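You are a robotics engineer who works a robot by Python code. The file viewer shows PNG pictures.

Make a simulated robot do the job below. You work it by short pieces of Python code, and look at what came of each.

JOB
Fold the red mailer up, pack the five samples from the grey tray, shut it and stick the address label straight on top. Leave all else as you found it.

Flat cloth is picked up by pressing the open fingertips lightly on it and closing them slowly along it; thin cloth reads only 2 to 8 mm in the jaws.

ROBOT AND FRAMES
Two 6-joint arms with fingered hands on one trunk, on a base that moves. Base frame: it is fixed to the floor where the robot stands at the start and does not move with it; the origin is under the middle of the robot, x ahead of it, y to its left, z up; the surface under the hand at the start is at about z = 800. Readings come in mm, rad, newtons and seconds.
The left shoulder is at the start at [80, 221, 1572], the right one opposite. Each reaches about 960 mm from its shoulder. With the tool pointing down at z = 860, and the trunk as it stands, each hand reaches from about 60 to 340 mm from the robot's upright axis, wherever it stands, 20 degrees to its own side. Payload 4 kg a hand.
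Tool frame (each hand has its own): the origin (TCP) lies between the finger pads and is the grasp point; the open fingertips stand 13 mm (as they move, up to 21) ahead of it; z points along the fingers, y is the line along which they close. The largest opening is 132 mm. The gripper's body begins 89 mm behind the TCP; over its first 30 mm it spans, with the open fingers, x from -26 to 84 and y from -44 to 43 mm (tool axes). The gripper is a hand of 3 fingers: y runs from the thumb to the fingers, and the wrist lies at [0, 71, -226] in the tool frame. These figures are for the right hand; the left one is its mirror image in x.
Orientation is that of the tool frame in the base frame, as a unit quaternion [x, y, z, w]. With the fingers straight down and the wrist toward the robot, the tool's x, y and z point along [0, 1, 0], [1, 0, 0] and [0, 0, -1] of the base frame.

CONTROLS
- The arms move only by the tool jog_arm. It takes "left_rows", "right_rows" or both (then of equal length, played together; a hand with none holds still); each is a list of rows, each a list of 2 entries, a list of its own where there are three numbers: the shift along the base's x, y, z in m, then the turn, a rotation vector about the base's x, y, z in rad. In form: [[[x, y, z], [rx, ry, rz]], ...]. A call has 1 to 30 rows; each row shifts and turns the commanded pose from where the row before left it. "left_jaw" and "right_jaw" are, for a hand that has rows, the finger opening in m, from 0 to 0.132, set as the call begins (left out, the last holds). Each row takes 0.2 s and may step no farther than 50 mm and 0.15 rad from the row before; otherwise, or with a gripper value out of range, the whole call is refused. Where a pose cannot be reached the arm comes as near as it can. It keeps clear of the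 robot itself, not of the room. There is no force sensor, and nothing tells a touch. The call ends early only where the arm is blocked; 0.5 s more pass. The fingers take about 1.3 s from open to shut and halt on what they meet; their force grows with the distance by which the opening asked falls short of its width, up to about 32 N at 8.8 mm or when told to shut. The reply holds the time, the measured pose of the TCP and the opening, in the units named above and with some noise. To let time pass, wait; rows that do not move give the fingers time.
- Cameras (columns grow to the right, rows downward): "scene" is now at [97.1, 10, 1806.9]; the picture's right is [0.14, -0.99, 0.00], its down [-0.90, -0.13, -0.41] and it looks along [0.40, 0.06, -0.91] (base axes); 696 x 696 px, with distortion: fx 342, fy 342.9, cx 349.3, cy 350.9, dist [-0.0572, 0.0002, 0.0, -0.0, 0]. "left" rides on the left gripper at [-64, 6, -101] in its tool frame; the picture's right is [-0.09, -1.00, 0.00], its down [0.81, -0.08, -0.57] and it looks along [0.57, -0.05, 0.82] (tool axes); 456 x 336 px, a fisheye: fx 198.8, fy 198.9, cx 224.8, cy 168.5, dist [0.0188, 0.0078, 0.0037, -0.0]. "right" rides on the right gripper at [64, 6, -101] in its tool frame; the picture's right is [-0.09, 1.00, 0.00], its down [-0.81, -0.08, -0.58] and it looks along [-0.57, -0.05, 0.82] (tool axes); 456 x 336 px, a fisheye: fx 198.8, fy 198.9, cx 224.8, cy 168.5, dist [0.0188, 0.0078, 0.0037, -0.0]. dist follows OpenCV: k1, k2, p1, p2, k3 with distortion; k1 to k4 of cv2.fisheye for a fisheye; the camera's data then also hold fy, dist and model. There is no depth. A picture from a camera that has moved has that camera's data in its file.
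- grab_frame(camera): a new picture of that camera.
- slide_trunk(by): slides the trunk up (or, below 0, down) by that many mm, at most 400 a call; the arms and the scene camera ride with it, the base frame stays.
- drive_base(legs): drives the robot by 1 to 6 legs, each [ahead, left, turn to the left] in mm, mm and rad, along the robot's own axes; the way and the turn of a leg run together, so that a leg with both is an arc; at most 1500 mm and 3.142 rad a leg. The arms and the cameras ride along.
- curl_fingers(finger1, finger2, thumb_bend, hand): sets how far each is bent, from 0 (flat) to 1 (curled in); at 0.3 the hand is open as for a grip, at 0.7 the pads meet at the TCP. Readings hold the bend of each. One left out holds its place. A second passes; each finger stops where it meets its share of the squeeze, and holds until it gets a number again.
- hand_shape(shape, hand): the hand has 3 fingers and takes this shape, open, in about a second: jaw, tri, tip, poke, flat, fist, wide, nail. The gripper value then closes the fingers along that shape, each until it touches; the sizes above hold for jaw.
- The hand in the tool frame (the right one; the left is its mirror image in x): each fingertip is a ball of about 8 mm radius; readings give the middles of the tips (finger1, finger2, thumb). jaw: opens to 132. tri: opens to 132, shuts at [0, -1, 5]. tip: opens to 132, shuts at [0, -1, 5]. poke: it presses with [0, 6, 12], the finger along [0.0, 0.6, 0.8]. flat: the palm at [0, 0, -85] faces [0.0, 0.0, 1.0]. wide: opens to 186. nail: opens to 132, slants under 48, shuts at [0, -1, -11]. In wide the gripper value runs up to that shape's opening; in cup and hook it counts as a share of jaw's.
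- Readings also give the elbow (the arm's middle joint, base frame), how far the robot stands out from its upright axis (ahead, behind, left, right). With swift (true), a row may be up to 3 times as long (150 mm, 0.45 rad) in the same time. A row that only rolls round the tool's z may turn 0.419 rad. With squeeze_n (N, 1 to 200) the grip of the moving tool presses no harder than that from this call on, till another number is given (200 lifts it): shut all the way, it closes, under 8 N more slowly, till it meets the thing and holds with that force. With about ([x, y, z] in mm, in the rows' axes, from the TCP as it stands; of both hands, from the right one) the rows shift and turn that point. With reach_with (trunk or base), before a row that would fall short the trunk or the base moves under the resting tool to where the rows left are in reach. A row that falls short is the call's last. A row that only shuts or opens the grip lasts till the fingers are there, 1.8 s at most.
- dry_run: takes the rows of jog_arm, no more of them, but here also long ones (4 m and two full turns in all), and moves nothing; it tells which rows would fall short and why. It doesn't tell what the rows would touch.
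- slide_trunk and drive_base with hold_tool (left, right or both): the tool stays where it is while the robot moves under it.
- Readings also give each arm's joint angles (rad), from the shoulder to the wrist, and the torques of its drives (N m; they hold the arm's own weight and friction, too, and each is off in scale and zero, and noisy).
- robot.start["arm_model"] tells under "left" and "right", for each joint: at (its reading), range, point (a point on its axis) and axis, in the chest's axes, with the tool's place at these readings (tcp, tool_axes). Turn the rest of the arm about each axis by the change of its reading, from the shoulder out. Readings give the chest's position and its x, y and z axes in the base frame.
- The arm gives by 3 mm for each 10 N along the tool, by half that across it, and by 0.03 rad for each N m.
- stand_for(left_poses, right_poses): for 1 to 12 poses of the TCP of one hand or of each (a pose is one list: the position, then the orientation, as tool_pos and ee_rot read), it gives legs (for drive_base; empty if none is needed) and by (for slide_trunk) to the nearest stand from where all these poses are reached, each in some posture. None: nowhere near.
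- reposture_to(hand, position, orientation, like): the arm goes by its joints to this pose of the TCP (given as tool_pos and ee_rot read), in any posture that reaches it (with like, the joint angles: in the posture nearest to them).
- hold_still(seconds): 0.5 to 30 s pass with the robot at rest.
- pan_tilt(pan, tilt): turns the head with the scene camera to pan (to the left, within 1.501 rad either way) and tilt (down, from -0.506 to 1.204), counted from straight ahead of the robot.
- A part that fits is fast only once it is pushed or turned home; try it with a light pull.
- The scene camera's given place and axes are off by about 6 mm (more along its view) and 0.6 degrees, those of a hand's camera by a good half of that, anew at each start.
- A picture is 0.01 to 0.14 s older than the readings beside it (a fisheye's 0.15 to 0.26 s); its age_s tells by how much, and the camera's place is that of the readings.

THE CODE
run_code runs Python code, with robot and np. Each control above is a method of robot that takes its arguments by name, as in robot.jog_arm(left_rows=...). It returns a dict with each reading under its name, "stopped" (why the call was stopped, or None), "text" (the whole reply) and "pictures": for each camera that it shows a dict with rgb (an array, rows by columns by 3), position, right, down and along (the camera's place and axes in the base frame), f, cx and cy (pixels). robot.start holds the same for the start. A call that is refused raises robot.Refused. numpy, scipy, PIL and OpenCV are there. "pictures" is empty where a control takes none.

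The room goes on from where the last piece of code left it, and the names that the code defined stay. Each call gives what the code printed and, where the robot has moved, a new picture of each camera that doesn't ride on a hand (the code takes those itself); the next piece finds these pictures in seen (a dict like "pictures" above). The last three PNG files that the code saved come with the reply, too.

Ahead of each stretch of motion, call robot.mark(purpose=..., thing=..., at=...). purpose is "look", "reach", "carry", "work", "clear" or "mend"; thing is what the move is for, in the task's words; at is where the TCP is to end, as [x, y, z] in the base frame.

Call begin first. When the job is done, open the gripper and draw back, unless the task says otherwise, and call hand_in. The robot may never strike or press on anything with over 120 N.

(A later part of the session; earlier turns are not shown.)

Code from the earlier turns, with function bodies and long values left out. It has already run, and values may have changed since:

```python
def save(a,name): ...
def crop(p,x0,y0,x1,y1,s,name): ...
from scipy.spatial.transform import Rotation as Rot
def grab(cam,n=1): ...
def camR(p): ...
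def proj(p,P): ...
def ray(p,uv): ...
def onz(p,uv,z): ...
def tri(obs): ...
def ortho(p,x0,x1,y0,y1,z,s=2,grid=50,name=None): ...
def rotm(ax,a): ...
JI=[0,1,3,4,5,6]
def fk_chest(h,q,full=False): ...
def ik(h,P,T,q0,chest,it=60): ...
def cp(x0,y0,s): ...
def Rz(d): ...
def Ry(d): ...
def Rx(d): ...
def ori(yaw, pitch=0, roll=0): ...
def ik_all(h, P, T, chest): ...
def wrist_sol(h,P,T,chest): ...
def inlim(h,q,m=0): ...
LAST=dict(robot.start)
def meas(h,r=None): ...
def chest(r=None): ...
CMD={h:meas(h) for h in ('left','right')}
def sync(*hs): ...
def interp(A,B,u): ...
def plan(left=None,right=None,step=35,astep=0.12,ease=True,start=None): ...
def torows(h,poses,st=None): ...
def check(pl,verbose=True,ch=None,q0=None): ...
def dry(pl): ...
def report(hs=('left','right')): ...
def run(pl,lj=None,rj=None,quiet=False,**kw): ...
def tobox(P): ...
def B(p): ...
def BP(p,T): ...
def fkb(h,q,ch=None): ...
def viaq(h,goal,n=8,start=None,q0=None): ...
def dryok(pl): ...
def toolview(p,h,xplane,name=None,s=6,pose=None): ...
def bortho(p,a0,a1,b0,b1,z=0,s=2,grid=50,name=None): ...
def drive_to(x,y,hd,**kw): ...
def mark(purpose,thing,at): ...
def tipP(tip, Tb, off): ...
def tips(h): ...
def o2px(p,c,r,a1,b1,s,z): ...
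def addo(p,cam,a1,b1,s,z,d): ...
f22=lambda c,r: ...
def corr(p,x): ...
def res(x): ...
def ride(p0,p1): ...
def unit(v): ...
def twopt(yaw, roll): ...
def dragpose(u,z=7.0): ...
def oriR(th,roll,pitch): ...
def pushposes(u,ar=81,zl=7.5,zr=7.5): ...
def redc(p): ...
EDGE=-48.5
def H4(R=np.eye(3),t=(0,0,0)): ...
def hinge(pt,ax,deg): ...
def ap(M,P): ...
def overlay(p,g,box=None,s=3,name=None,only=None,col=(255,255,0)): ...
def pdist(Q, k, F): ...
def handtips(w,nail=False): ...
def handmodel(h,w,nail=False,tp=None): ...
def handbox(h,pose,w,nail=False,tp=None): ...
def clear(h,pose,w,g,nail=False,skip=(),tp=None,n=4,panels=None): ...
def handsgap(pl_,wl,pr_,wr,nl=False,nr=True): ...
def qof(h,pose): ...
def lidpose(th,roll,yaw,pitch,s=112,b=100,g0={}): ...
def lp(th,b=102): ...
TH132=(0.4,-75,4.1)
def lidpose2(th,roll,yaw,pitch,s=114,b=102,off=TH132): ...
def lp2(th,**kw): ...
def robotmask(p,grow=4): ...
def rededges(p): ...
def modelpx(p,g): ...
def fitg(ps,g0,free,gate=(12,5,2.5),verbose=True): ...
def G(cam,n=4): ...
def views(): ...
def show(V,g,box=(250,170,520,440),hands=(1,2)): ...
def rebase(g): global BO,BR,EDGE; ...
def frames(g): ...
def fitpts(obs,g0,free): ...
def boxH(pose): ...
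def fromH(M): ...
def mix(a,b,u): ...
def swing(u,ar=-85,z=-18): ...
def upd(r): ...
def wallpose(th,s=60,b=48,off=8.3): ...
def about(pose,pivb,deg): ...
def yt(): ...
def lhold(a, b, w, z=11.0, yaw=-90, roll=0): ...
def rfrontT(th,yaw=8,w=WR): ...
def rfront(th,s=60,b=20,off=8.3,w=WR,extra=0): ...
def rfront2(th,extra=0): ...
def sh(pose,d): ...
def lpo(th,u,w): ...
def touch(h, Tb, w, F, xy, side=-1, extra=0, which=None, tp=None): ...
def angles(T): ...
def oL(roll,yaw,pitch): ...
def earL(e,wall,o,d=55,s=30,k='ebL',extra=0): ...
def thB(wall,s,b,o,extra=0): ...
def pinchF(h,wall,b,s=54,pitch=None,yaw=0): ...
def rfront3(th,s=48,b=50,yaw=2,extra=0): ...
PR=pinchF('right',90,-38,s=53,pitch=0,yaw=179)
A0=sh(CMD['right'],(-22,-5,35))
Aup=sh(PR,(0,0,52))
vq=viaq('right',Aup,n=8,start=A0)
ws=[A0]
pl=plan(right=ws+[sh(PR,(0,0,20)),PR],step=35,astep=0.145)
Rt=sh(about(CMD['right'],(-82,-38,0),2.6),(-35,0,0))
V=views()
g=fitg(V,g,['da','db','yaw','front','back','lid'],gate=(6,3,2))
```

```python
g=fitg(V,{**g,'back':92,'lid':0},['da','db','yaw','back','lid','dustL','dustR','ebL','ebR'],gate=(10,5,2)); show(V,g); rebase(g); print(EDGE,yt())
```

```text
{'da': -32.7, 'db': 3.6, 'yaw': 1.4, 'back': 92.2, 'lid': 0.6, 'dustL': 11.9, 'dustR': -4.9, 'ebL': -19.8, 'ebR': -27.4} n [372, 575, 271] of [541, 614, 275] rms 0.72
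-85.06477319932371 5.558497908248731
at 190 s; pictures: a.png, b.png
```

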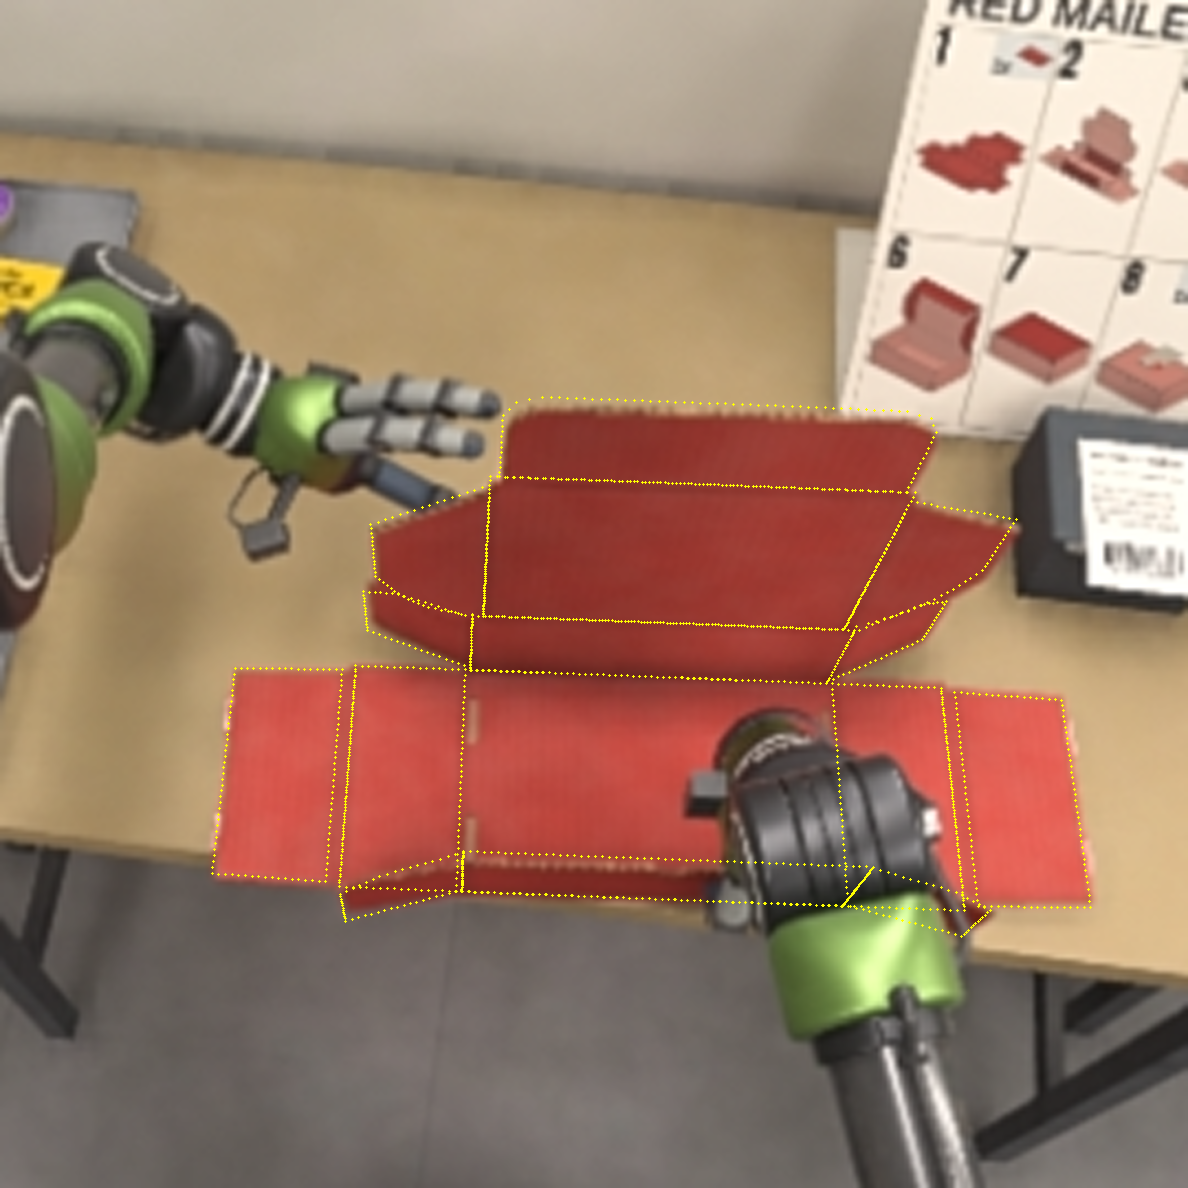

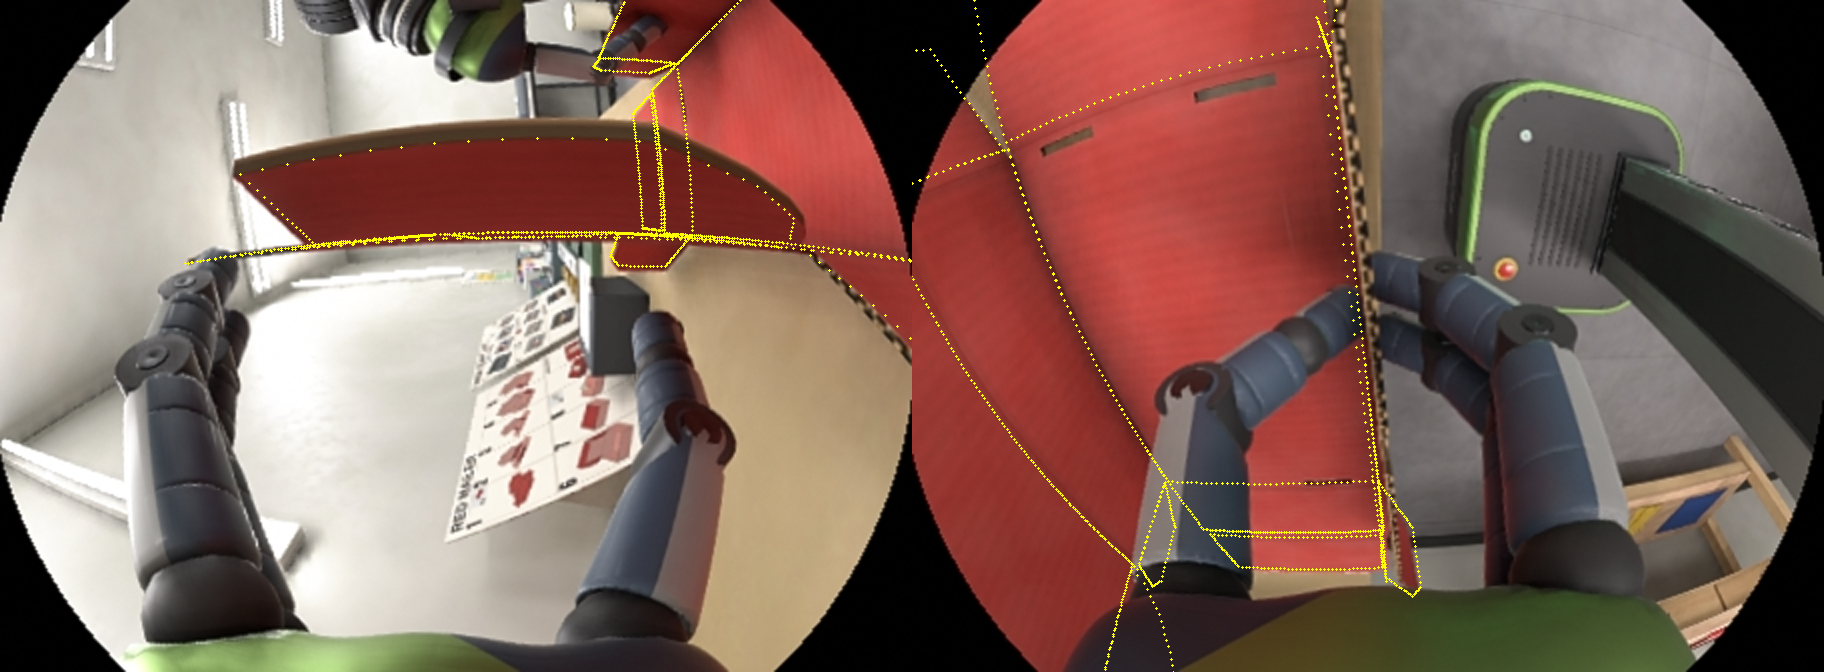

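```python
THT=[handtips(132)[2]]*3
def earP(h,k,e,wall,o,d=56,s=32,extra=0):
    sg=1 if k[1]=='b' else -1; sb=1 if k[2]=='L' else -1
    gg={('back' if sg>0 else 'front'):wall,k:e}
    Tb=Ry(-o[0])@ori(o[1],o[2])
    return touch(h,Tb,132,frames(gg)[k],(sg*(80+s),sb*(121+d)),which=2,extra=extra,tp=THT)
EB=[(-22,92,(28,-102,88),66,-8),(-10,92,(26,-101,87),63,-2),(10,92,(23,-98,85),59,0),(35,91,(20,-93,82),57,0),(60,91,(18,-88,78),56,0),(85,90,(16,-82,74),56,0),(110,87,(16,-74,70),56,0),(135,82,(18,-66,68),56,0),(155,78,(20,-60,66),56,0),(172,74,(20,-56,65),56,0)]
path=[]
for e,wall,o,d,ex in EB:
    P_=earP('left','ebL',e,wall,o,d=d,extra=ex); path.append(P_); q=qof('left',P_); gg={**g,'back':wall,'ebL':e}
    print(e,tobox(P_[0]).round(),clear('left',P_,132,gg,n=3,skip=('thtip',)),clear('left',P_,132,{**gg,'back':92},n=1,panels=['lid','dustL','tuck'])[0],handsgap(P_,132,CMD['right'],0,nr=False)[0],None if q is None else q[JI].round(2))
print(tips('left'))
W1=tipP((112,150,105),oL(20,-104,96),TH132); W2=tipP((122,188,70),oL(26,-102,90),TH132)
pl=plan(left=[W1,W2,path[0]],step=25); check(pl)
for P_ in pl['left']: print(clear('left',P_,132,g,n=3))
```

```text
-22 [ 85. 177. 101.] [('dustL/f2tip', -7.8), ('ebL/thmid', 4.4), ('table/thmid', 31.1)] ('dustL/f2tip', -7.8) 200 [ 0.23  0.44  0.8   0.89 -1.27 -2.41]
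-10 [ 68. 182. 102.] [('ebL/thmid', 1.2), ('dustL/f2tip', 2.1), ('table/thmid', 30.6)] ('dustL/f2tip', 2.1) 197 [ 0.24  0.36  0.93  0.86 -1.31 -2.34]
10 [ 49. 179. 102.] [('ebL/thmid', 3.2), ('dustL/f2mid', 17.3), ('outL/thmid', 26.9)] ('dustL/f2mid', 17.3) 184 [ 0.24  0.26  1.09  0.83 -1.33 -2.21]
35 [ 29. 167. 103.] [('ebL/thmid', 9.3), ('outL/thmid', 26.9), ('stripL/thmid', 27.4)] ('table/thtip', 25.1) 163 [ 0.22  0.14  1.27  0.79 -1.31 -2.05]
60 [ 13. 146. 103.] [('ebL/thmid', 14.1), ('outL/thmid', 27.3), ('table/thmid', 30.3)] ('table/thtip', 24.7) 133 [ 0.15  0.03  1.43  0.72 -1.25 -1.86]
85 [  7. 119. 104.] [('ebL/thmid', 16.8), ('outL/thmid', 28.9), ('table/thmid', 31.9)] ('table/thtip', 25.5) 103 [ 0.05 -0.05  1.55  0.62 -1.17 -1.62]
110 [ 12.  90. 107.] [('ebL/thmid', 17.8), ('outL/thmid', 32.4), ('base/thmid', 32.5)] ('table/thtip', 28.4) 76 [-0.08 -0.1   1.62  0.49 -1.06 -1.32]
135 [ 26.  66. 110.] [('ebL/thmid', 18.1), ('front/cam', 27.9), ('efL/cam', 29.9)] ('table/thtip', 31.6) 65 [-0.2  -0.11  1.63  0.35 -0.93 -1.05]
155 [ 43.  52. 110.] [('ebL/thmid', 17.2), ('front/cam', 26.4), ('efL/cam', 32.7)] ('lid/f2tip', 16.3) 70 [-0.28 -0.09  1.6   0.22 -0.85 -0.83]
172 [ 63.  44. 108.] [('ebL/thmid', 15.1), ('back/thmid', 21.0), ('front/cam', 31.9)] ('lid/f2tip', -5.3) 81 [-0.31 -0.05  1.55  0.15 -0.83 -0.7 ]
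[[ 72.75 127.31 254.77]
 [ 94.14 119.24 261.56]
 [107.7   94.95 114.83]]
left 7 rows; q end [ 0.29  2.16  0.03  1.32 -0.97 -3.  ] min [ 0.13  0.94  0.03  1.01 -1.41 -3.  ] max [ 0.29  2.16  0.03  1.32 -0.97 -2.53] maxdq 1.23 BAD [(0, 26), (1, 903), (2, 917), (3, 943), (4, 977), (5, 1023), (6, 1062)]
[('tuck/f1tip', 19.9), ('lid/f1tip', 22.7), ('dustL/f1tip', 26.5)]
[('dustL/f1tip', 24.5), ('lid/thtip', 31.1), ('tuck/f2tip', 33.1)]
[('dustL/f1tip', 18.9), ('ebL/thtip', 25.6), ('lid/f2tip', 42.9)]
[('dustL/f1tip', 5.1), ('ebL/thtip', 15.9), ('lid/f2tip', 53.0)]
[('dustL/f2tip', 0.4), ('ebL/thtip', 10.4), ('table/thtip', 57.7)]
[('dustL/f2tip', -7.3), ('ebL/thtip', 7.6), ('table/thtip', 37.2)]
[('dustL/f2tip', -8.0), ('ebL/thmid', 7.0), ('table/thtip', 26.9)]
at 190 s; pictures: none, as the robot has not moved
```

```python
EB=[(-22,92,(38,-102,88),66,-6),(-10,92,(35,-101,87),63,-2),(10,92,(29,-98,85),59,0),(35,91,(22,-93,82),57,0),(60,91,(18,-88,78),56,0),(85,90,(16,-82,74),56,0),(110,87,(17,-75,70),56,0),(135,82,(21,-68,68),56,0),(155,78,(25,-63,66),56,0),(172,75,(28,-60,65),56,0)]
path=[]
for e,wall,o,d,ex in EB:
    P_=earP('left','ebL',e,wall,o,d=d,extra=ex); path.append(P_); q=qof('left',P_); gg={**g,'back':wall,'ebL':e}
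    print(e,tobox(P_[0]).round(),clear('left',P_,132,gg,n=3,skip=('thtip',)),clear('left',P_,132,{**gg,'back':92},n=1,panels=['lid','dustL','tuck'])[0],handsgap(P_,132,CMD['right'],0,nr=False)[0],None if q is None else q[JI].round(2))
W1=tipP((106,125,114),oL(32,-103,99),TH132); W2=tipP((119,172,88),oL(40,-101,90),TH132)
pl=plan(left=[W1,W2,path[0]],step=22); check(pl)
for P_ in pl['left']: print(clear('left',P_,132,g,n=3))
print(dryok(pl))
```

```text
-22 [ 72. 178.  94.] [('ebL/thmid', 1.9), ('dustL/f2mid', 12.1), ('table/thmid', 31.3)] ('dustL/f2mid', 12.1) 193 [ 0.24  0.34  0.93  0.95 -1.2  -2.54]
-10 [ 58. 182.  96.] [('ebL/thmid', 0.4), ('dustL/f2mid', 22.9), ('table/thmid', 30.8)] ('dustL/f2mid', 22.9) 191 [ 0.25  0.29  1.02  0.92 -1.24 -2.46]
10 [ 41. 179.  99.] [('ebL/thmid', 2.7), ('stripL/thmid', 27.0), ('outL/thmid', 27.0)] ('table/thtip', 25.4) 180 [ 0.24  0.21  1.14  0.87 -1.27 -2.3 ]
35 [ 26. 167. 102.] [('ebL/thmid', 9.1), ('outL/thmid', 26.8), ('stripL/thmid', 27.3)] ('table/thtip', 25.1) 161 [ 0.22  0.12  1.29  0.81 -1.29 -2.08]
60 [ 13. 146. 103.] [('ebL/thmid', 14.1), ('outL/thmid', 27.3), ('table/thmid', 30.3)] ('table/thtip', 24.7) 133 [ 0.15  0.03  1.43  0.72 -1.25 -1.86]
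85 [  7. 119. 104.] [('ebL/thmid', 16.8), ('outL/thmid', 28.9), ('table/thmid', 31.9)] ('table/thtip', 25.5) 103 [ 0.05 -0.05  1.55  0.62 -1.17 -1.62]
110 [ 10.  90. 107.] [('ebL/thmid', 17.8), ('efL/cam', 31.8), ('outL/thmid', 32.4)] ('table/thtip', 28.4) 74 [-0.08 -0.1   1.62  0.49 -1.05 -1.35]
135 [ 21.  66. 109.] [('ebL/thmid', 18.1), ('front/cam', 22.7), ('efL/cam', 24.1)] ('table/thtip', 31.6) 59 [-0.2  -0.12  1.63  0.37 -0.88 -1.12]
155 [ 36.  51. 108.] [('front/cam', 14.8), ('ebL/thmid', 17.1), ('efL/cam', 20.2)] ('lid/f2tip', 31.0) 58 [-0.28 -0.11  1.59  0.23 -0.75 -0.92]
172 [ 51.  43. 105.] [('front/cam', 11.8), ('ebL/thmid', 14.8), ('back/thmid', 20.6)] ('lid/f2tip', 18.0) 64 [-0.32 -0.09  1.53  0.14 -0.66 -0.81]
left 9 rows; q end [ 0.31  2.16  0.03  2.1  -1.21 -3.  ] min [ 0.12  0.96  0.03  1.03 -1.35 -3.  ] max [ 0.31  2.16  0.03  2.1  -0.95 -2.57] maxdq 1.21 BAD [(0, 45), (1, 910), (2, 927), (3, 957), (4, 1000), (5, 1047), (6, 1108), (7, 1161), (8, 1188)]
[('tuck/f1tip', 14.6), ('lid/f1tip', 19.4), ('dustL/f1tip', 25.3)]
[('tuck/f2tip', 14.6), ('lid/f2tip', 20.5), ('dustL/f1prox', 21.4)]
[('dustL/f1prox', 18.2), ('lid/thtip', 22.5), ('tuck/f2tip', 25.4)]
[('dustL/f1mid', 22.3), ('lid/thtip', 27.3), ('ebL/thtip', 34.5)]
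[('dustL/f2mid', 15.0), ('ebL/thtip', 25.2), ('back/thtip', 42.6)]
[('dustL/f2mid', 13.1), ('ebL/thtip', 18.9), ('back/thtip', 56.7)]
[('ebL/thtip', 9.0), ('dustL/f2mid', 11.9), ('back/thtip', 57.0)]
[('ebL/thmid', 4.7), ('dustL/f2mid', 11.7), ('table/thtip', 37.4)]
[('ebL/thmid', 4.4), ('dustL/f2mid', 11.6), ('table/thtip', 26.8)]
left hand would fall short: row 1, 2, 3, 4, 5, 6, 7, 8, 9 (row 1: joint 3 at its end (1 is at the shoulder); short by 3.0 mm and 0.017 rad; another posture of the arm reaches the last pose; with reach_with the robot looks for a place from which the rows are in reach)
left fingertips at the last pose, as now bent (base frame): [[407.0, 226.0, 941.0], [426.0, 225.0, 955.0], [506.0, 250.0, 831.0]]
False
at 190 s; pictures: scene
```

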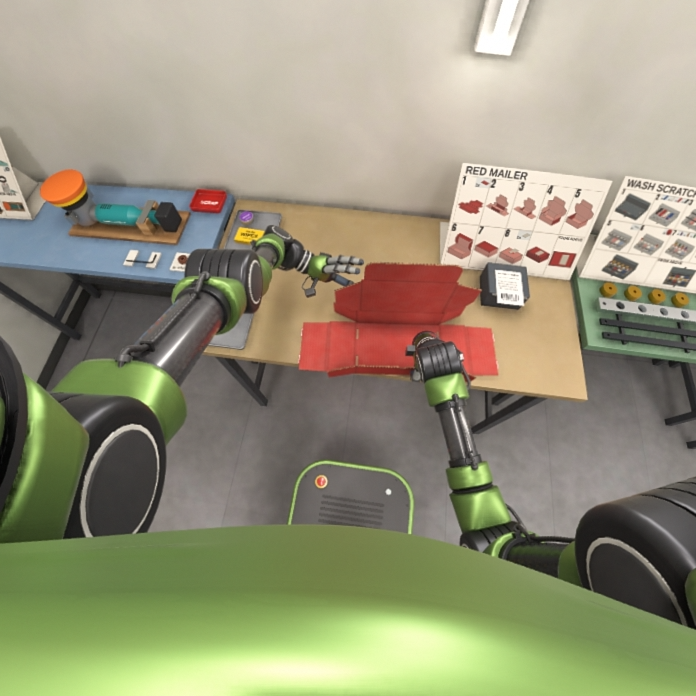

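```python
print(LAST['left_joint angles']); report(('left',))
for nm,P_ in [('W1',W1),('in',sh(CMD['left'],(-15,8,25))),('up',sh(CMD['left'],(0,0,40))),('W1b',tipP((103,112,122),oL(22,-103,99),TH132))]:
    print(nm,qof('left',P_)[JI].round(2),round(np.linalg.norm(P_[0]-CMD['left'][0])),round(Rot.from_matrix(P_[1]@CMD['left'][1].T).magnitude(),2))
    print(robot.dry_run(left_rows=torows('left',[P_]))['text'][:330])
```

```text
[0.108, 0.866, 0.0, 0.122, 1.005, -1.426, -2.442]
left box [ 97.2 113.2 186.1] err [-3.2 -1.6 -4.5] rot [0.1 0.3 0.5] w 131.7 tq [ 0.34 18.91  4.76  0.35 -0.43 -0.11]
W1 [ 0.17  0.39  1.01  1.01 -1.43 -2.34] 42 0.35
left hand would fall short: row 1 (row 1: joint 3 at its end (1 is at the shoulder); short by 38.0 mm and 0.314 rad; another posture of the arm reaches the last pose; with reach_with the robot looks for a place from which the rows are in reach)
left fingertips at the last pose, as now bent (base frame): [[417.0, 204.0, 1032.0], 
in [ 0.12  0.61  0.71  0.98 -1.63 -2.18] 30 0.0
left hand would fall short: row 1 (row 1: joint 3 at its end (1 is at the shoulder); short by 25.0 mm and 0.0 rad; another posture of the arm reaches the last pose; with reach_with the robot looks for a place from which the rows are in reach)
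left fingertips at the last pose, as now bent (base frame): [[457.0, 199.0, 1081.0], [4
up [ 0.11  0.66  0.66  0.99 -1.62 -2.16] 40 0.0
left hand would fall short: row 1 (row 1: joint 3 at its end (1 is at the shoulder); short by 31.0 mm and 0.0 rad; another posture of the arm reaches the last pose; with reach_with the robot looks for a place from which the rows are in reach)
left fingertips at the last pose, as now bent (base frame): [[473.0, 194.0, 1096.0], [4
W1b [ 0.14  0.45  0.94  0.99 -1.5  -2.19] 25 0.2
left hand would fall short: row 1 (row 1: joint 3 at its end (1 is at the shoulder); short by 23.0 mm and 0.175 rad; another posture of the arm reaches the last pose; with reach_with the robot looks for a place from which the rows are in reach)
left fingertips at the last pose, as now bent (base frame): [[439.0, 195.0, 1053.0],
at 190 s; pictures: scene
```

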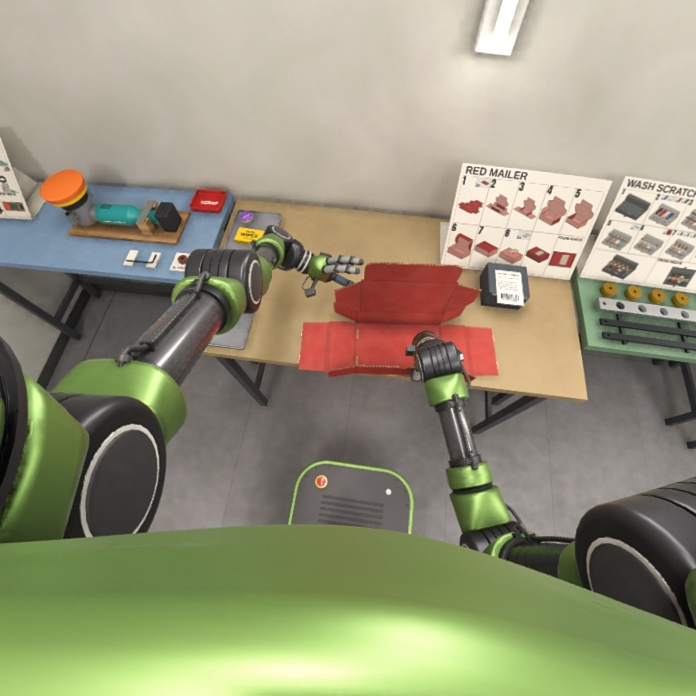

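```python
qa=np.array(LAST['left_joint angles'],float)
for nm,P_ in [('W1',W1),('W1c',tipP((110,135,112),oL(34,-102,97),TH132)),('W2',W2)]:
    qb=qof('left',P_); print(nm,qb.round(2))
    for u in np.linspace(0,1,6):
        Pq=fkb('left',qa+(qb-qa)*u); print('  ',tobox(Pq[0]).round(),clear('left',Pq,132,g,n=2))
```

```text
W1 [ 0.17  0.39  0.    1.01  1.01 -1.43 -2.34]
   [ 94. 114. 188.] [('tuck/f1tip', 9.9), ('lid/f1tip', 17.5)]
   [ 98. 120. 178.] [('lid/f1tip', 12.7), ('tuck/f1tip', 14.9)]
   [ 97. 125. 172.] [('dustL/f1tip', 9.2), ('lid/f2tip', 15.5)]
   [ 92. 131. 170.] [('dustL/f1mid', 7.5), ('lid/f2tip', 14.5)]
   [ 83. 136. 172.] [('dustL/f1mid', 11.0), ('lid/f2tip', 20.1)]
   [ 70. 140. 178.] [('dustL/f1prox', 21.8), ('lid/thtip', 22.5)]
W1c [ 0.19  0.36  0.    1.06  1.   -1.4  -2.35]
   [ 94. 114. 188.] [('tuck/f1tip', 9.9), ('lid/f1tip', 17.5)]
   [ 99. 121. 176.] [('lid/f1tip', 12.8), ('dustL/f1tip', 13.4)]
   [ 98. 129. 168.] [('dustL/f1tip', 6.1), ('lid/f2tip', 16.0)]
   [ 94. 136. 166.] [('dustL/f1mid', 4.3), ('lid/f2tip', 16.9)]
   [ 84. 142. 168.] [('dustL/f1mid', 9.1), ('lid/f2tip', 23.8)]
   [ 71. 148. 175.] [('dustL/f1mid', 24.1), ('lid/thtip', 30.4)]
W2 [ 0.24  0.29  0.    1.15  0.96 -1.29 -2.44]
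   [ 94. 114. 188.] [('tuck/f1tip', 9.9), ('lid/f1tip', 17.5)]
   [ 99. 127. 167.] [('dustL/f1tip', 5.7), ('lid/f1tip', 15.5)]
   [ 99. 140. 152.] [('dustL/f1tip', -7.1), ('lid/f2tip', 21.0)]
   [ 94. 153. 143.] [('dustL/f1mid', -7.8), ('ebL/thmid', 28.4)]
   [ 85. 165. 141.] [('dustL/f2tip', -6.1), ('ebL/thtip', 23.4)]
   [ 71. 176. 146.] [('dustL/f2mid', 13.2), ('ebL/thtip', 19.3)]
at 190 s; pictures: none, as the robot has not moved
```

```python
W1=tipP((108,128,124),oL(31,-103,98),TH132); qb=qof('left',W1)
cl=[clear('left',fkb('left',qa+(qb-qa)*u),132,g,n=1)[0] for u in np.linspace(0,1,9)]; print(cl)
mark('reach','back left ear of the red mailer',path[0][0])
if min(c[1] for c in cl)>8:
    r=upd(robot.reposture_to(hand='left',position=[float(v) for v in W1[0]],orientation=[float(v) for v in Rot.from_matrix(W1[1]).as_quat()],like=[float(v) for v in qb]))
    print(r['stopped'],LAST['left_joint angles']); CMD['left']=W1; report()
```

```text
[('tuck/f1tip', 9.9), ('tuck/f1tip', 13.1), ('lid/f1tip', 13.8), ('dustL/f1tip', 12.7), ('dustL/f1tip', 12.1), ('dustL/f1tip', 13.4), ('dustL/f1mid', 17.0), ('dustL/f1prox', 22.1), ('dustL/thtip', 25.3)]
None [0.173, 0.372, 0.0, 1.093, 0.986, -1.463, -2.272]
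left box [ 71.8 142.4 188.8] err [-0.7  0.2  0.1] rot [0.3 0.1 0.1] w 131.7 tq [ 0.69 15.06  5.98  0.48 -0.32 -0.02]
right box [-85.5 -39.8  55.3] err [-1.7 -0.2 -3.7] rot [-0.6  0.4 -0.4] w 0.6 tq [ 0.69  7.44  9.58 -0.04  0.54  0.06]
at 192 s; pictures: scene
```

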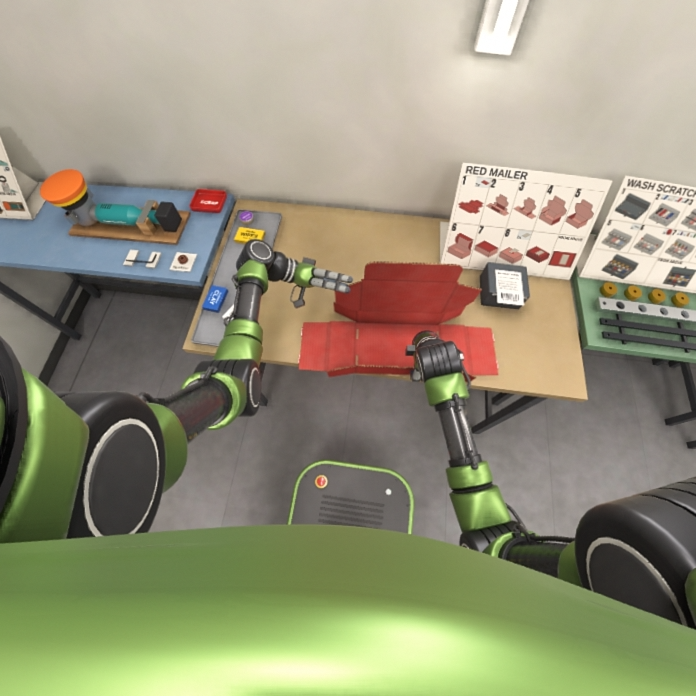

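```python
Rd=sh(CMD['right'],(1.0,0,-3.5))
pl=plan(left=[W2,path[0]],right=[Rd,Rd],step=25); check(pl)
if dryok(pl): run(pl,squeeze_n=200)
mark('work','fold the back left ear of the red mailer',path[-1][0])
pl=plan(left=path[1:7],step=18); check(pl)
if dryok(pl): run(pl)
V=views(); g=fitg(V[:1],{**g,'ebL':108},['da','db','yaw','back'],gate=(8,4,2)); g=fitg(V,g,['back','ebL'],gate=(8,4,2)); show(V,g); report()
```

```text
left 6 rows; q end [ 0.24  0.34  0.93  0.95 -1.2  -2.54] min [ 0.19  0.29  0.93  0.95 -1.43 -2.54] max [ 0.24  0.37  1.14  0.98 -1.2  -2.31] maxdq 0.09  
right 6 rows; q end [-0.32 -0.19  1.86 -0.17 -0.99 -2.88] min [-0.32 -0.19  1.86 -0.17 -1.   -2.88] max [-0.32 -0.19  1.87 -0.17 -0.99 -2.88] maxdq 0.01  
left box [ 71.7 176.1  95.1] err [-0.5 -2.1  1.1] rot [-0.1  0.1  0.1] w 131.7 tq [ 0.2  13.61  5.6   0.46 -0.23 -0.08]
right box [-84.8 -40.9  53.8] err [-2.  -1.3 -1.7] rot [-0.6  0.4 -0.3] w 1.1 tq [0.58 5.15 7.66 0.2  0.5  0.16]
left 9 rows; q end [-0.08 -0.1   1.62  0.49 -1.06 -1.35] min [-0.08 -0.1   0.98  0.49 -1.28 -2.49] max [ 0.24  0.31  1.62  0.93 -1.06 -1.35] maxdq 0.16  
left box [ 11.3  91.7 105.1] err [ 1.1  1.5 -1.5] rot [0.5 0.1 0.3] w 131.9 tq [-0.56  7.55  6.7   0.38  0.19 -0.24]
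{'da': -0.6, 'db': -0.6, 'yaw': 0.5, 'back': 91.3} n [393] of [490] rms 0.55
{'back': 91.2, 'ebL': 108.0} n [393, 273, 263] of [490, 388, 287] rms 0.55
left box [ 11.3  91.7 105.1] err [ 1.1  1.5 -1.5] rot [0.5 0.1 0.3] w 131.9 tq [-0.56  7.55  6.7   0.38  0.19 -0.24]
right box [-84.8 -41.   53.8] err [-2.  -1.4 -1.7] rot [-0.6  0.4 -0.3] w 1.2 tq [1.   5.34 7.02 0.08 0.65 0.1 ]
at 197 s; pictures: scene, a.png, b.png
```

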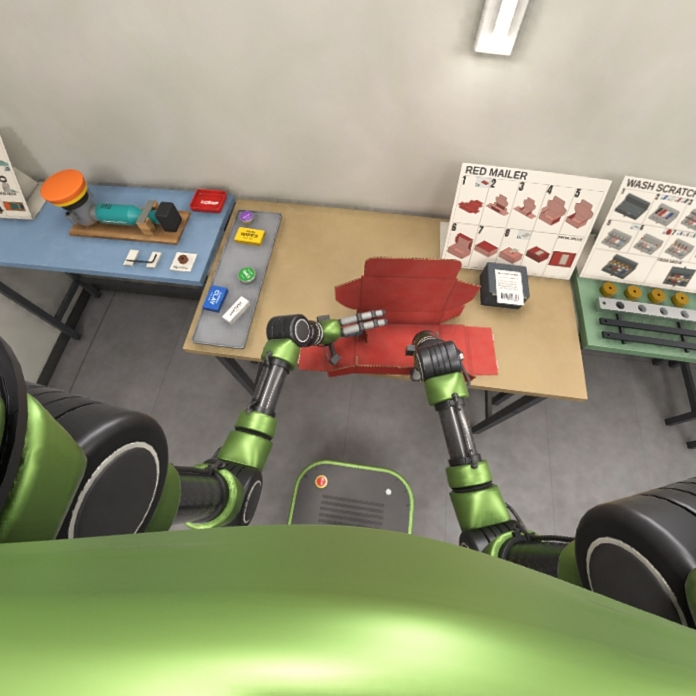

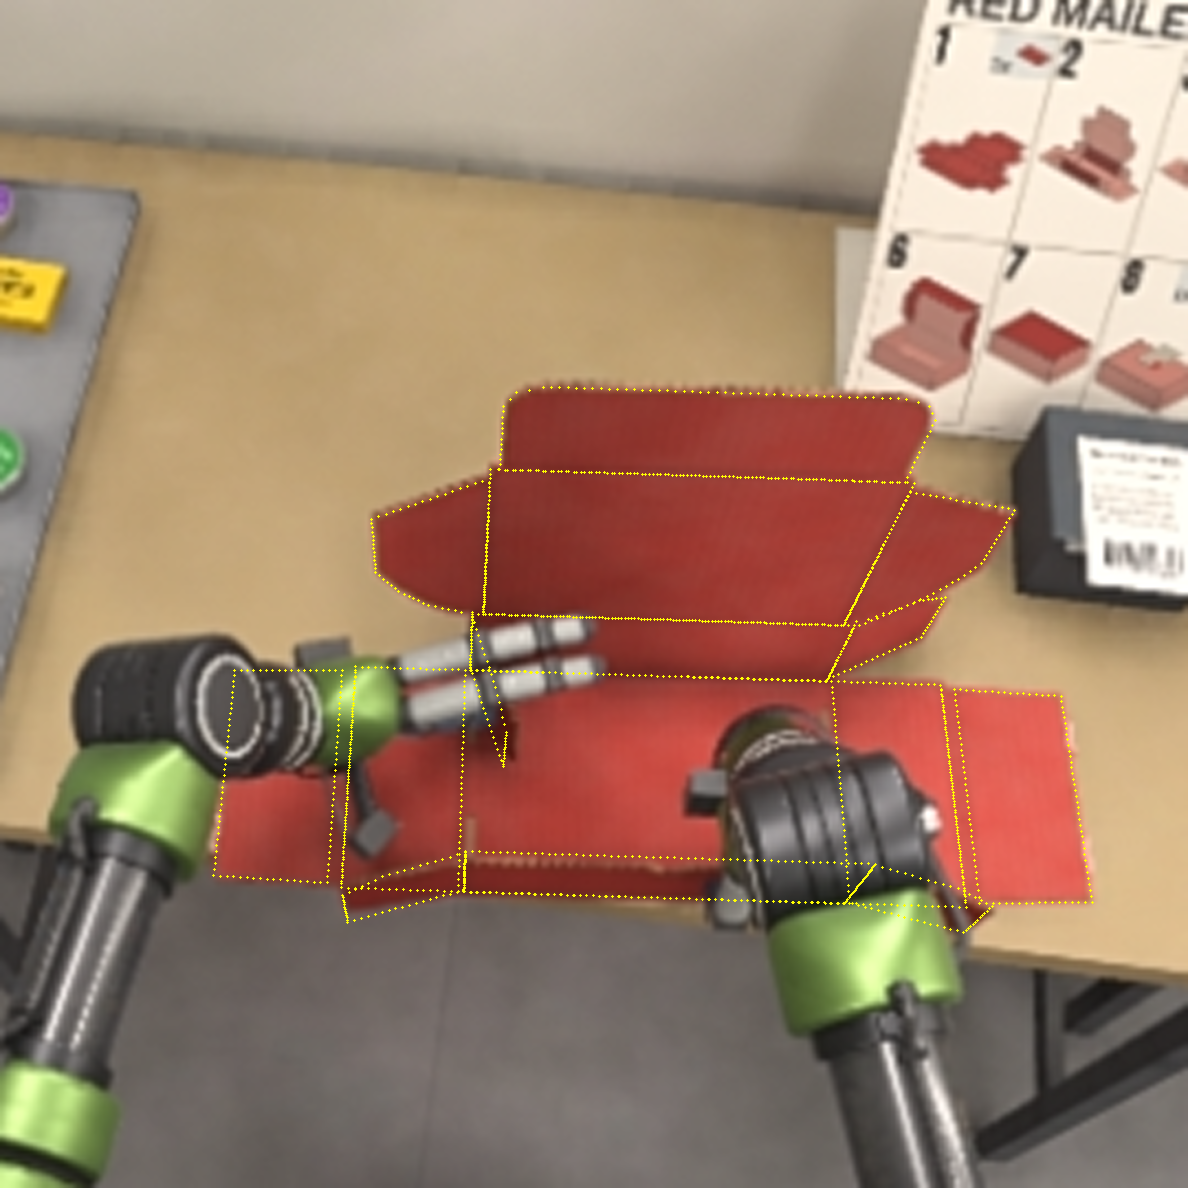

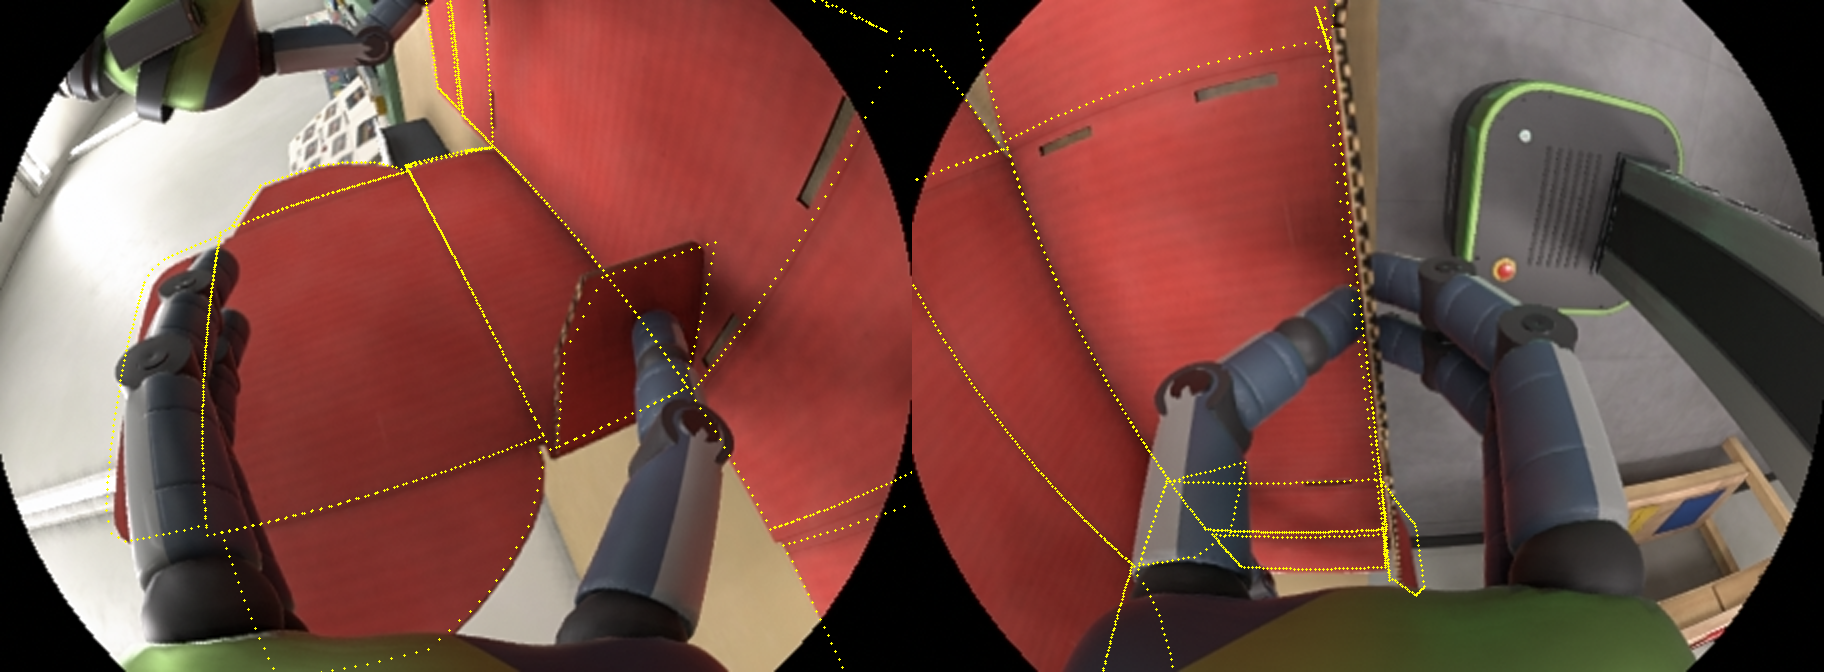

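```python
pth=[earP('left','ebL',e,wall,o) for e,wall,o in [(135,88,(21,-68,68)),(155,85,(25,-63,66)),(170,83,(27,-60,65))]]
pl=plan(left=pth,right=[sh(CMD['right'],(0,0,-2))],step=16); check(pl)
if dryok(pl): run(pl)
V=views(); g=fitg(V[:1],{**g,'ebL':168,'back':84},['da','db','yaw','back'],gate=(14,5,2)); g=fitg(V,g,['back'],gate=(8,4,2)); show(V,g); print(tips('left'))
```

```text
left 5 rows; q end [-0.32 -0.09  1.55  0.15 -0.68 -0.8 ] min [-0.32 -0.13  1.55  0.15 -1.   -1.29] max [-0.11 -0.09  1.62  0.46 -0.68 -0.8 ] maxdq 0.15  
right 5 rows; q end [-0.32 -0.19  1.85 -0.17 -0.98 -2.88] min [-0.32 -0.19  1.85 -0.17 -0.99 -2.88] max [-0.32 -0.19  1.85 -0.17 -0.98 -2.88] maxdq 0.00  
left box [ 45.9  42.9 104.8] err [ 0.3 -0.8  1. ] rot [-0.2  0.1  0.1] w 130.3 tq [ 0.1   8.54  7.5  -0.02  0.56  0.01]
right box [-84.5 -40.9  53.6] err [-1.7 -1.3  0.1] rot [-0.6  0.2 -0.4] w 1.3 tq [0.8  3.6  6.28 0.21 0.33 0.14]
{'da': 0.7, 'db': -1.3, 'yaw': -0.1, 'back': 82.7} n [399] of [496] rms 0.53
{'back': 82.6} n [400, 251, 169] of [496, 295, 291] rms 0.66
[[ 23.48   6.89 165.74]
 [ 41.96  17.77 176.18]
 [ 64.31  66.54  36.8 ]]
at 198 s; pictures: scene, a.png, b.png
```

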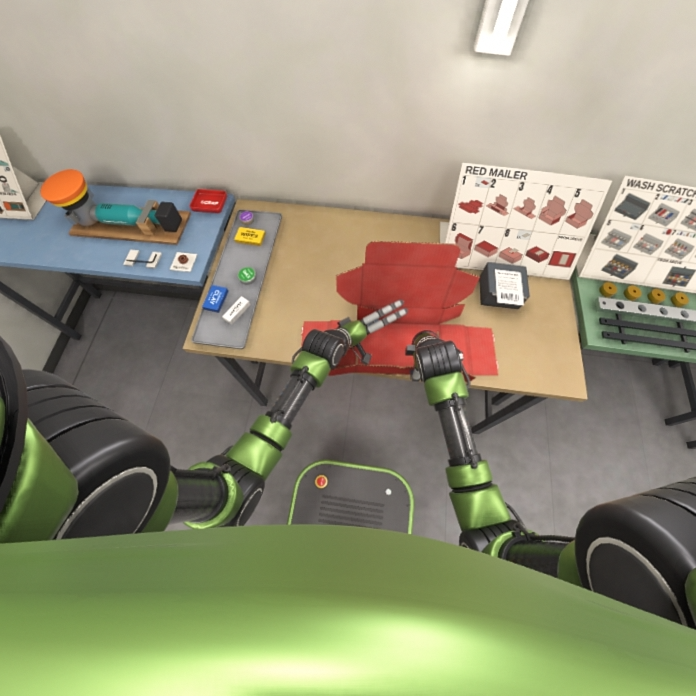

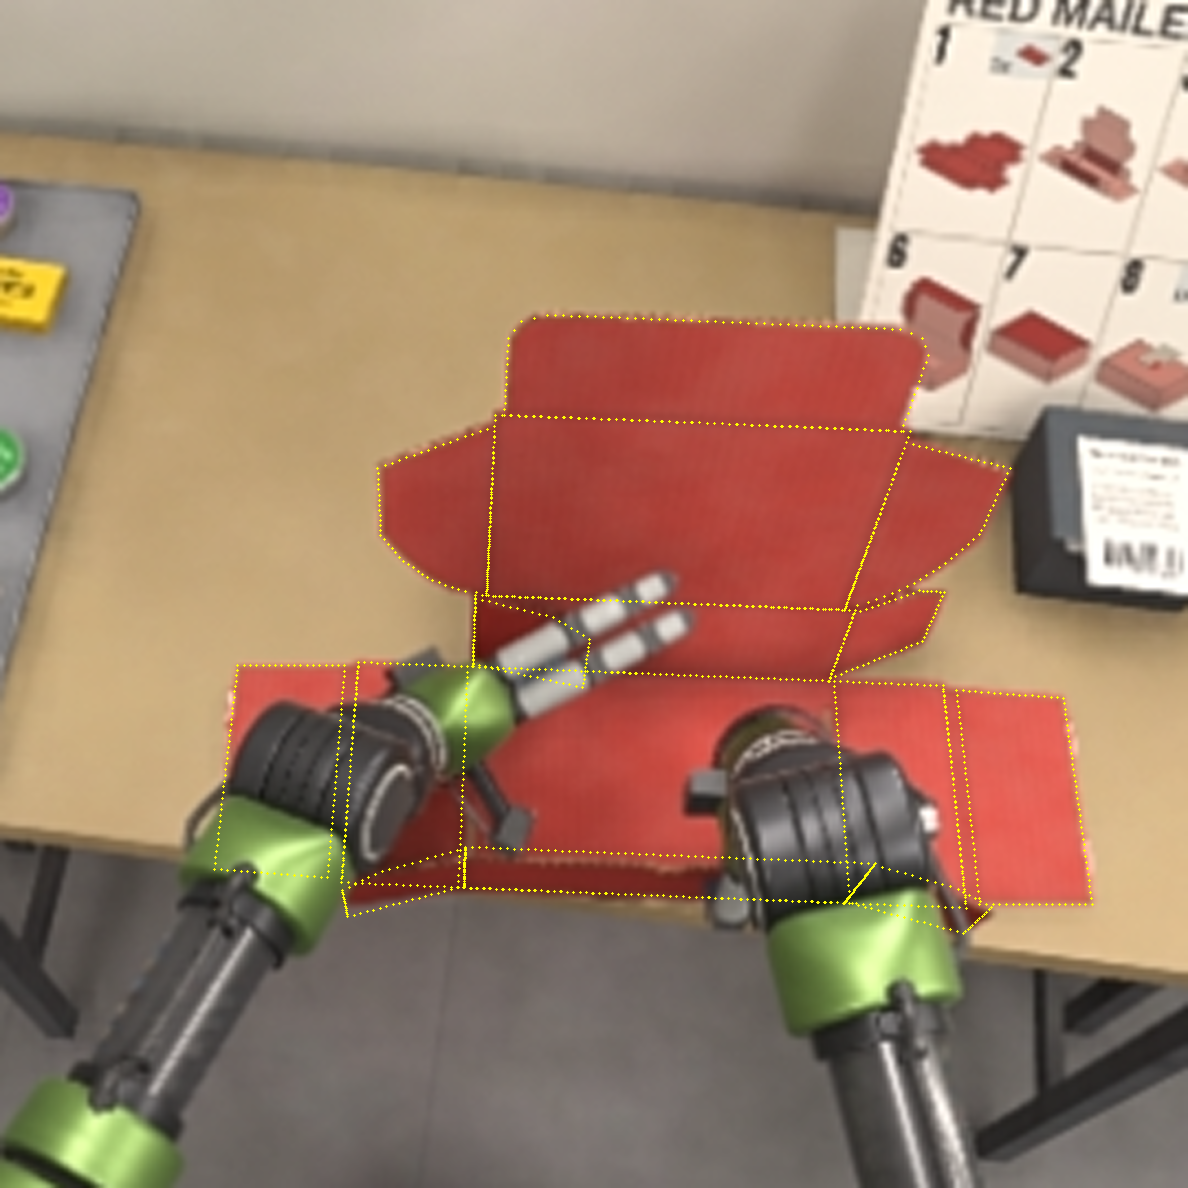

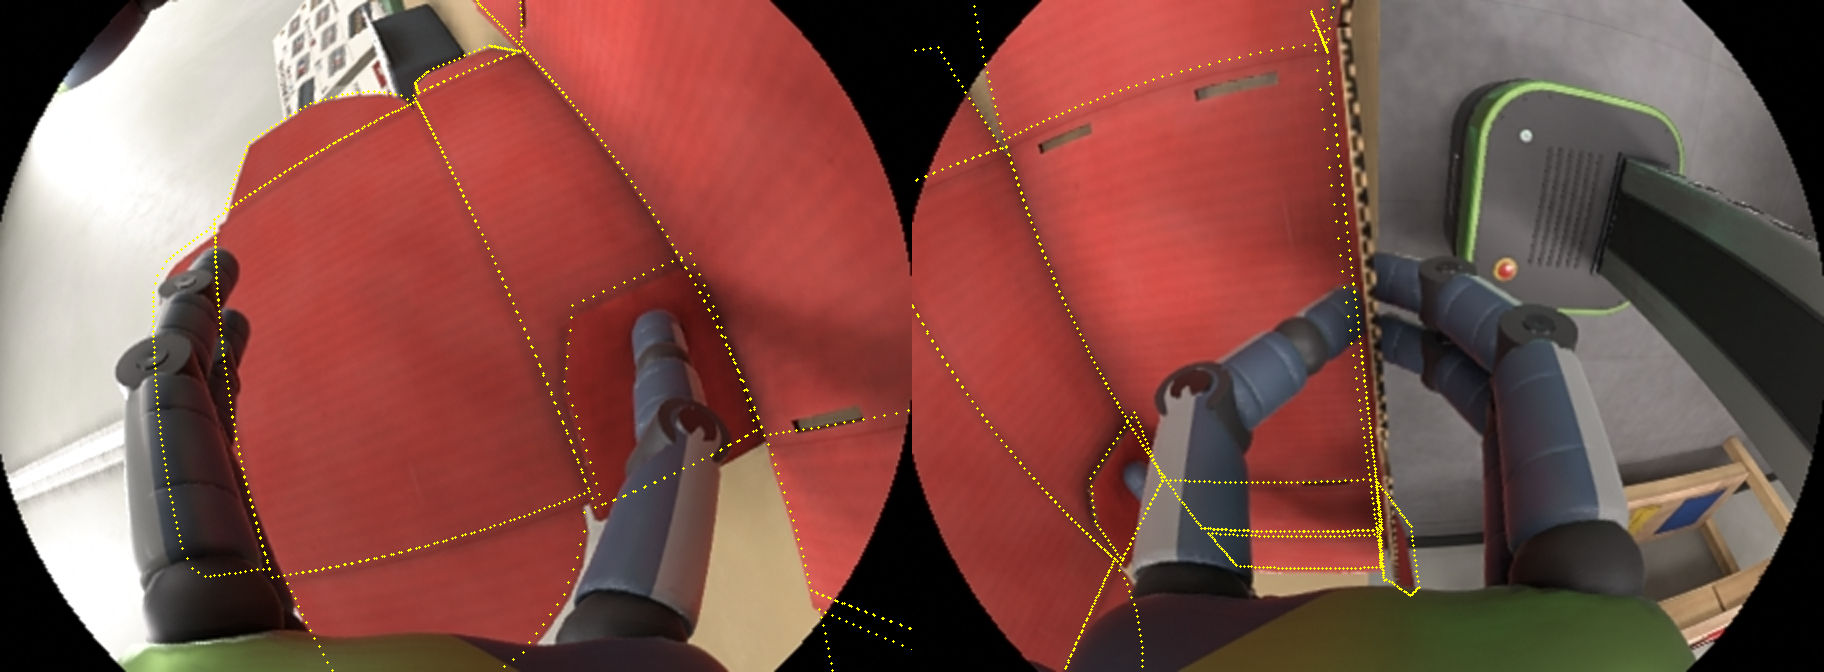

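```python
upd(robot.hold_still(seconds=5))
pth=[earP('left','ebL',e,wall,o) for e,wall,o in [(155,85,(25,-63,66)),(135,88,(21,-68,68)),(110,90,(17,-75,70)),(85,90,(14,-80,72)),(65,90,(12,-82,74))]]
pl=plan(left=pth,step=24); check(pl)
mark('clear','back left ear of the red mailer',pth[-1][0])
if dryok(pl): run(pl)
V=views(); g=fitg(V[:1],{**g,'ebL':88,'back':88},['da','db','yaw','back'],gate=(14,5,2)); g=fitg(V,g,['back','ebL'],gate=(8,4,2)); show(V,g); print(tips('left'))
```

```text
left 6 rows; q end [ 0.1   0.01  1.5   0.62 -1.27 -1.62] min [-0.29 -0.13  1.5   0.21 -1.27 -1.62] max [ 0.1   0.01  1.62  0.62 -0.73 -0.89] maxdq 0.21  
left box [ 19.9 137.5 105.6] err [-0.4  0.3  0.2] rot [-0.1  0.1 -0. ] w 131.9 tq [-0.34  9.37  7.05  0.31  0.01 -0.02]
{'da': 0.8, 'db': -1.6, 'yaw': -0.1, 'back': 82.6} n [418] of [518] rms 0.52
{'back': 82.5, 'ebL': 88.0} n [417, 211, 249] of [518, 345, 303] rms 0.68
[[ -2.28 111.72 171.62]
 [ 20.69 113.98 177.63]
 [ 32.47 152.8   32.98]]
at 205 s; pictures: scene, a.png, b.png
```

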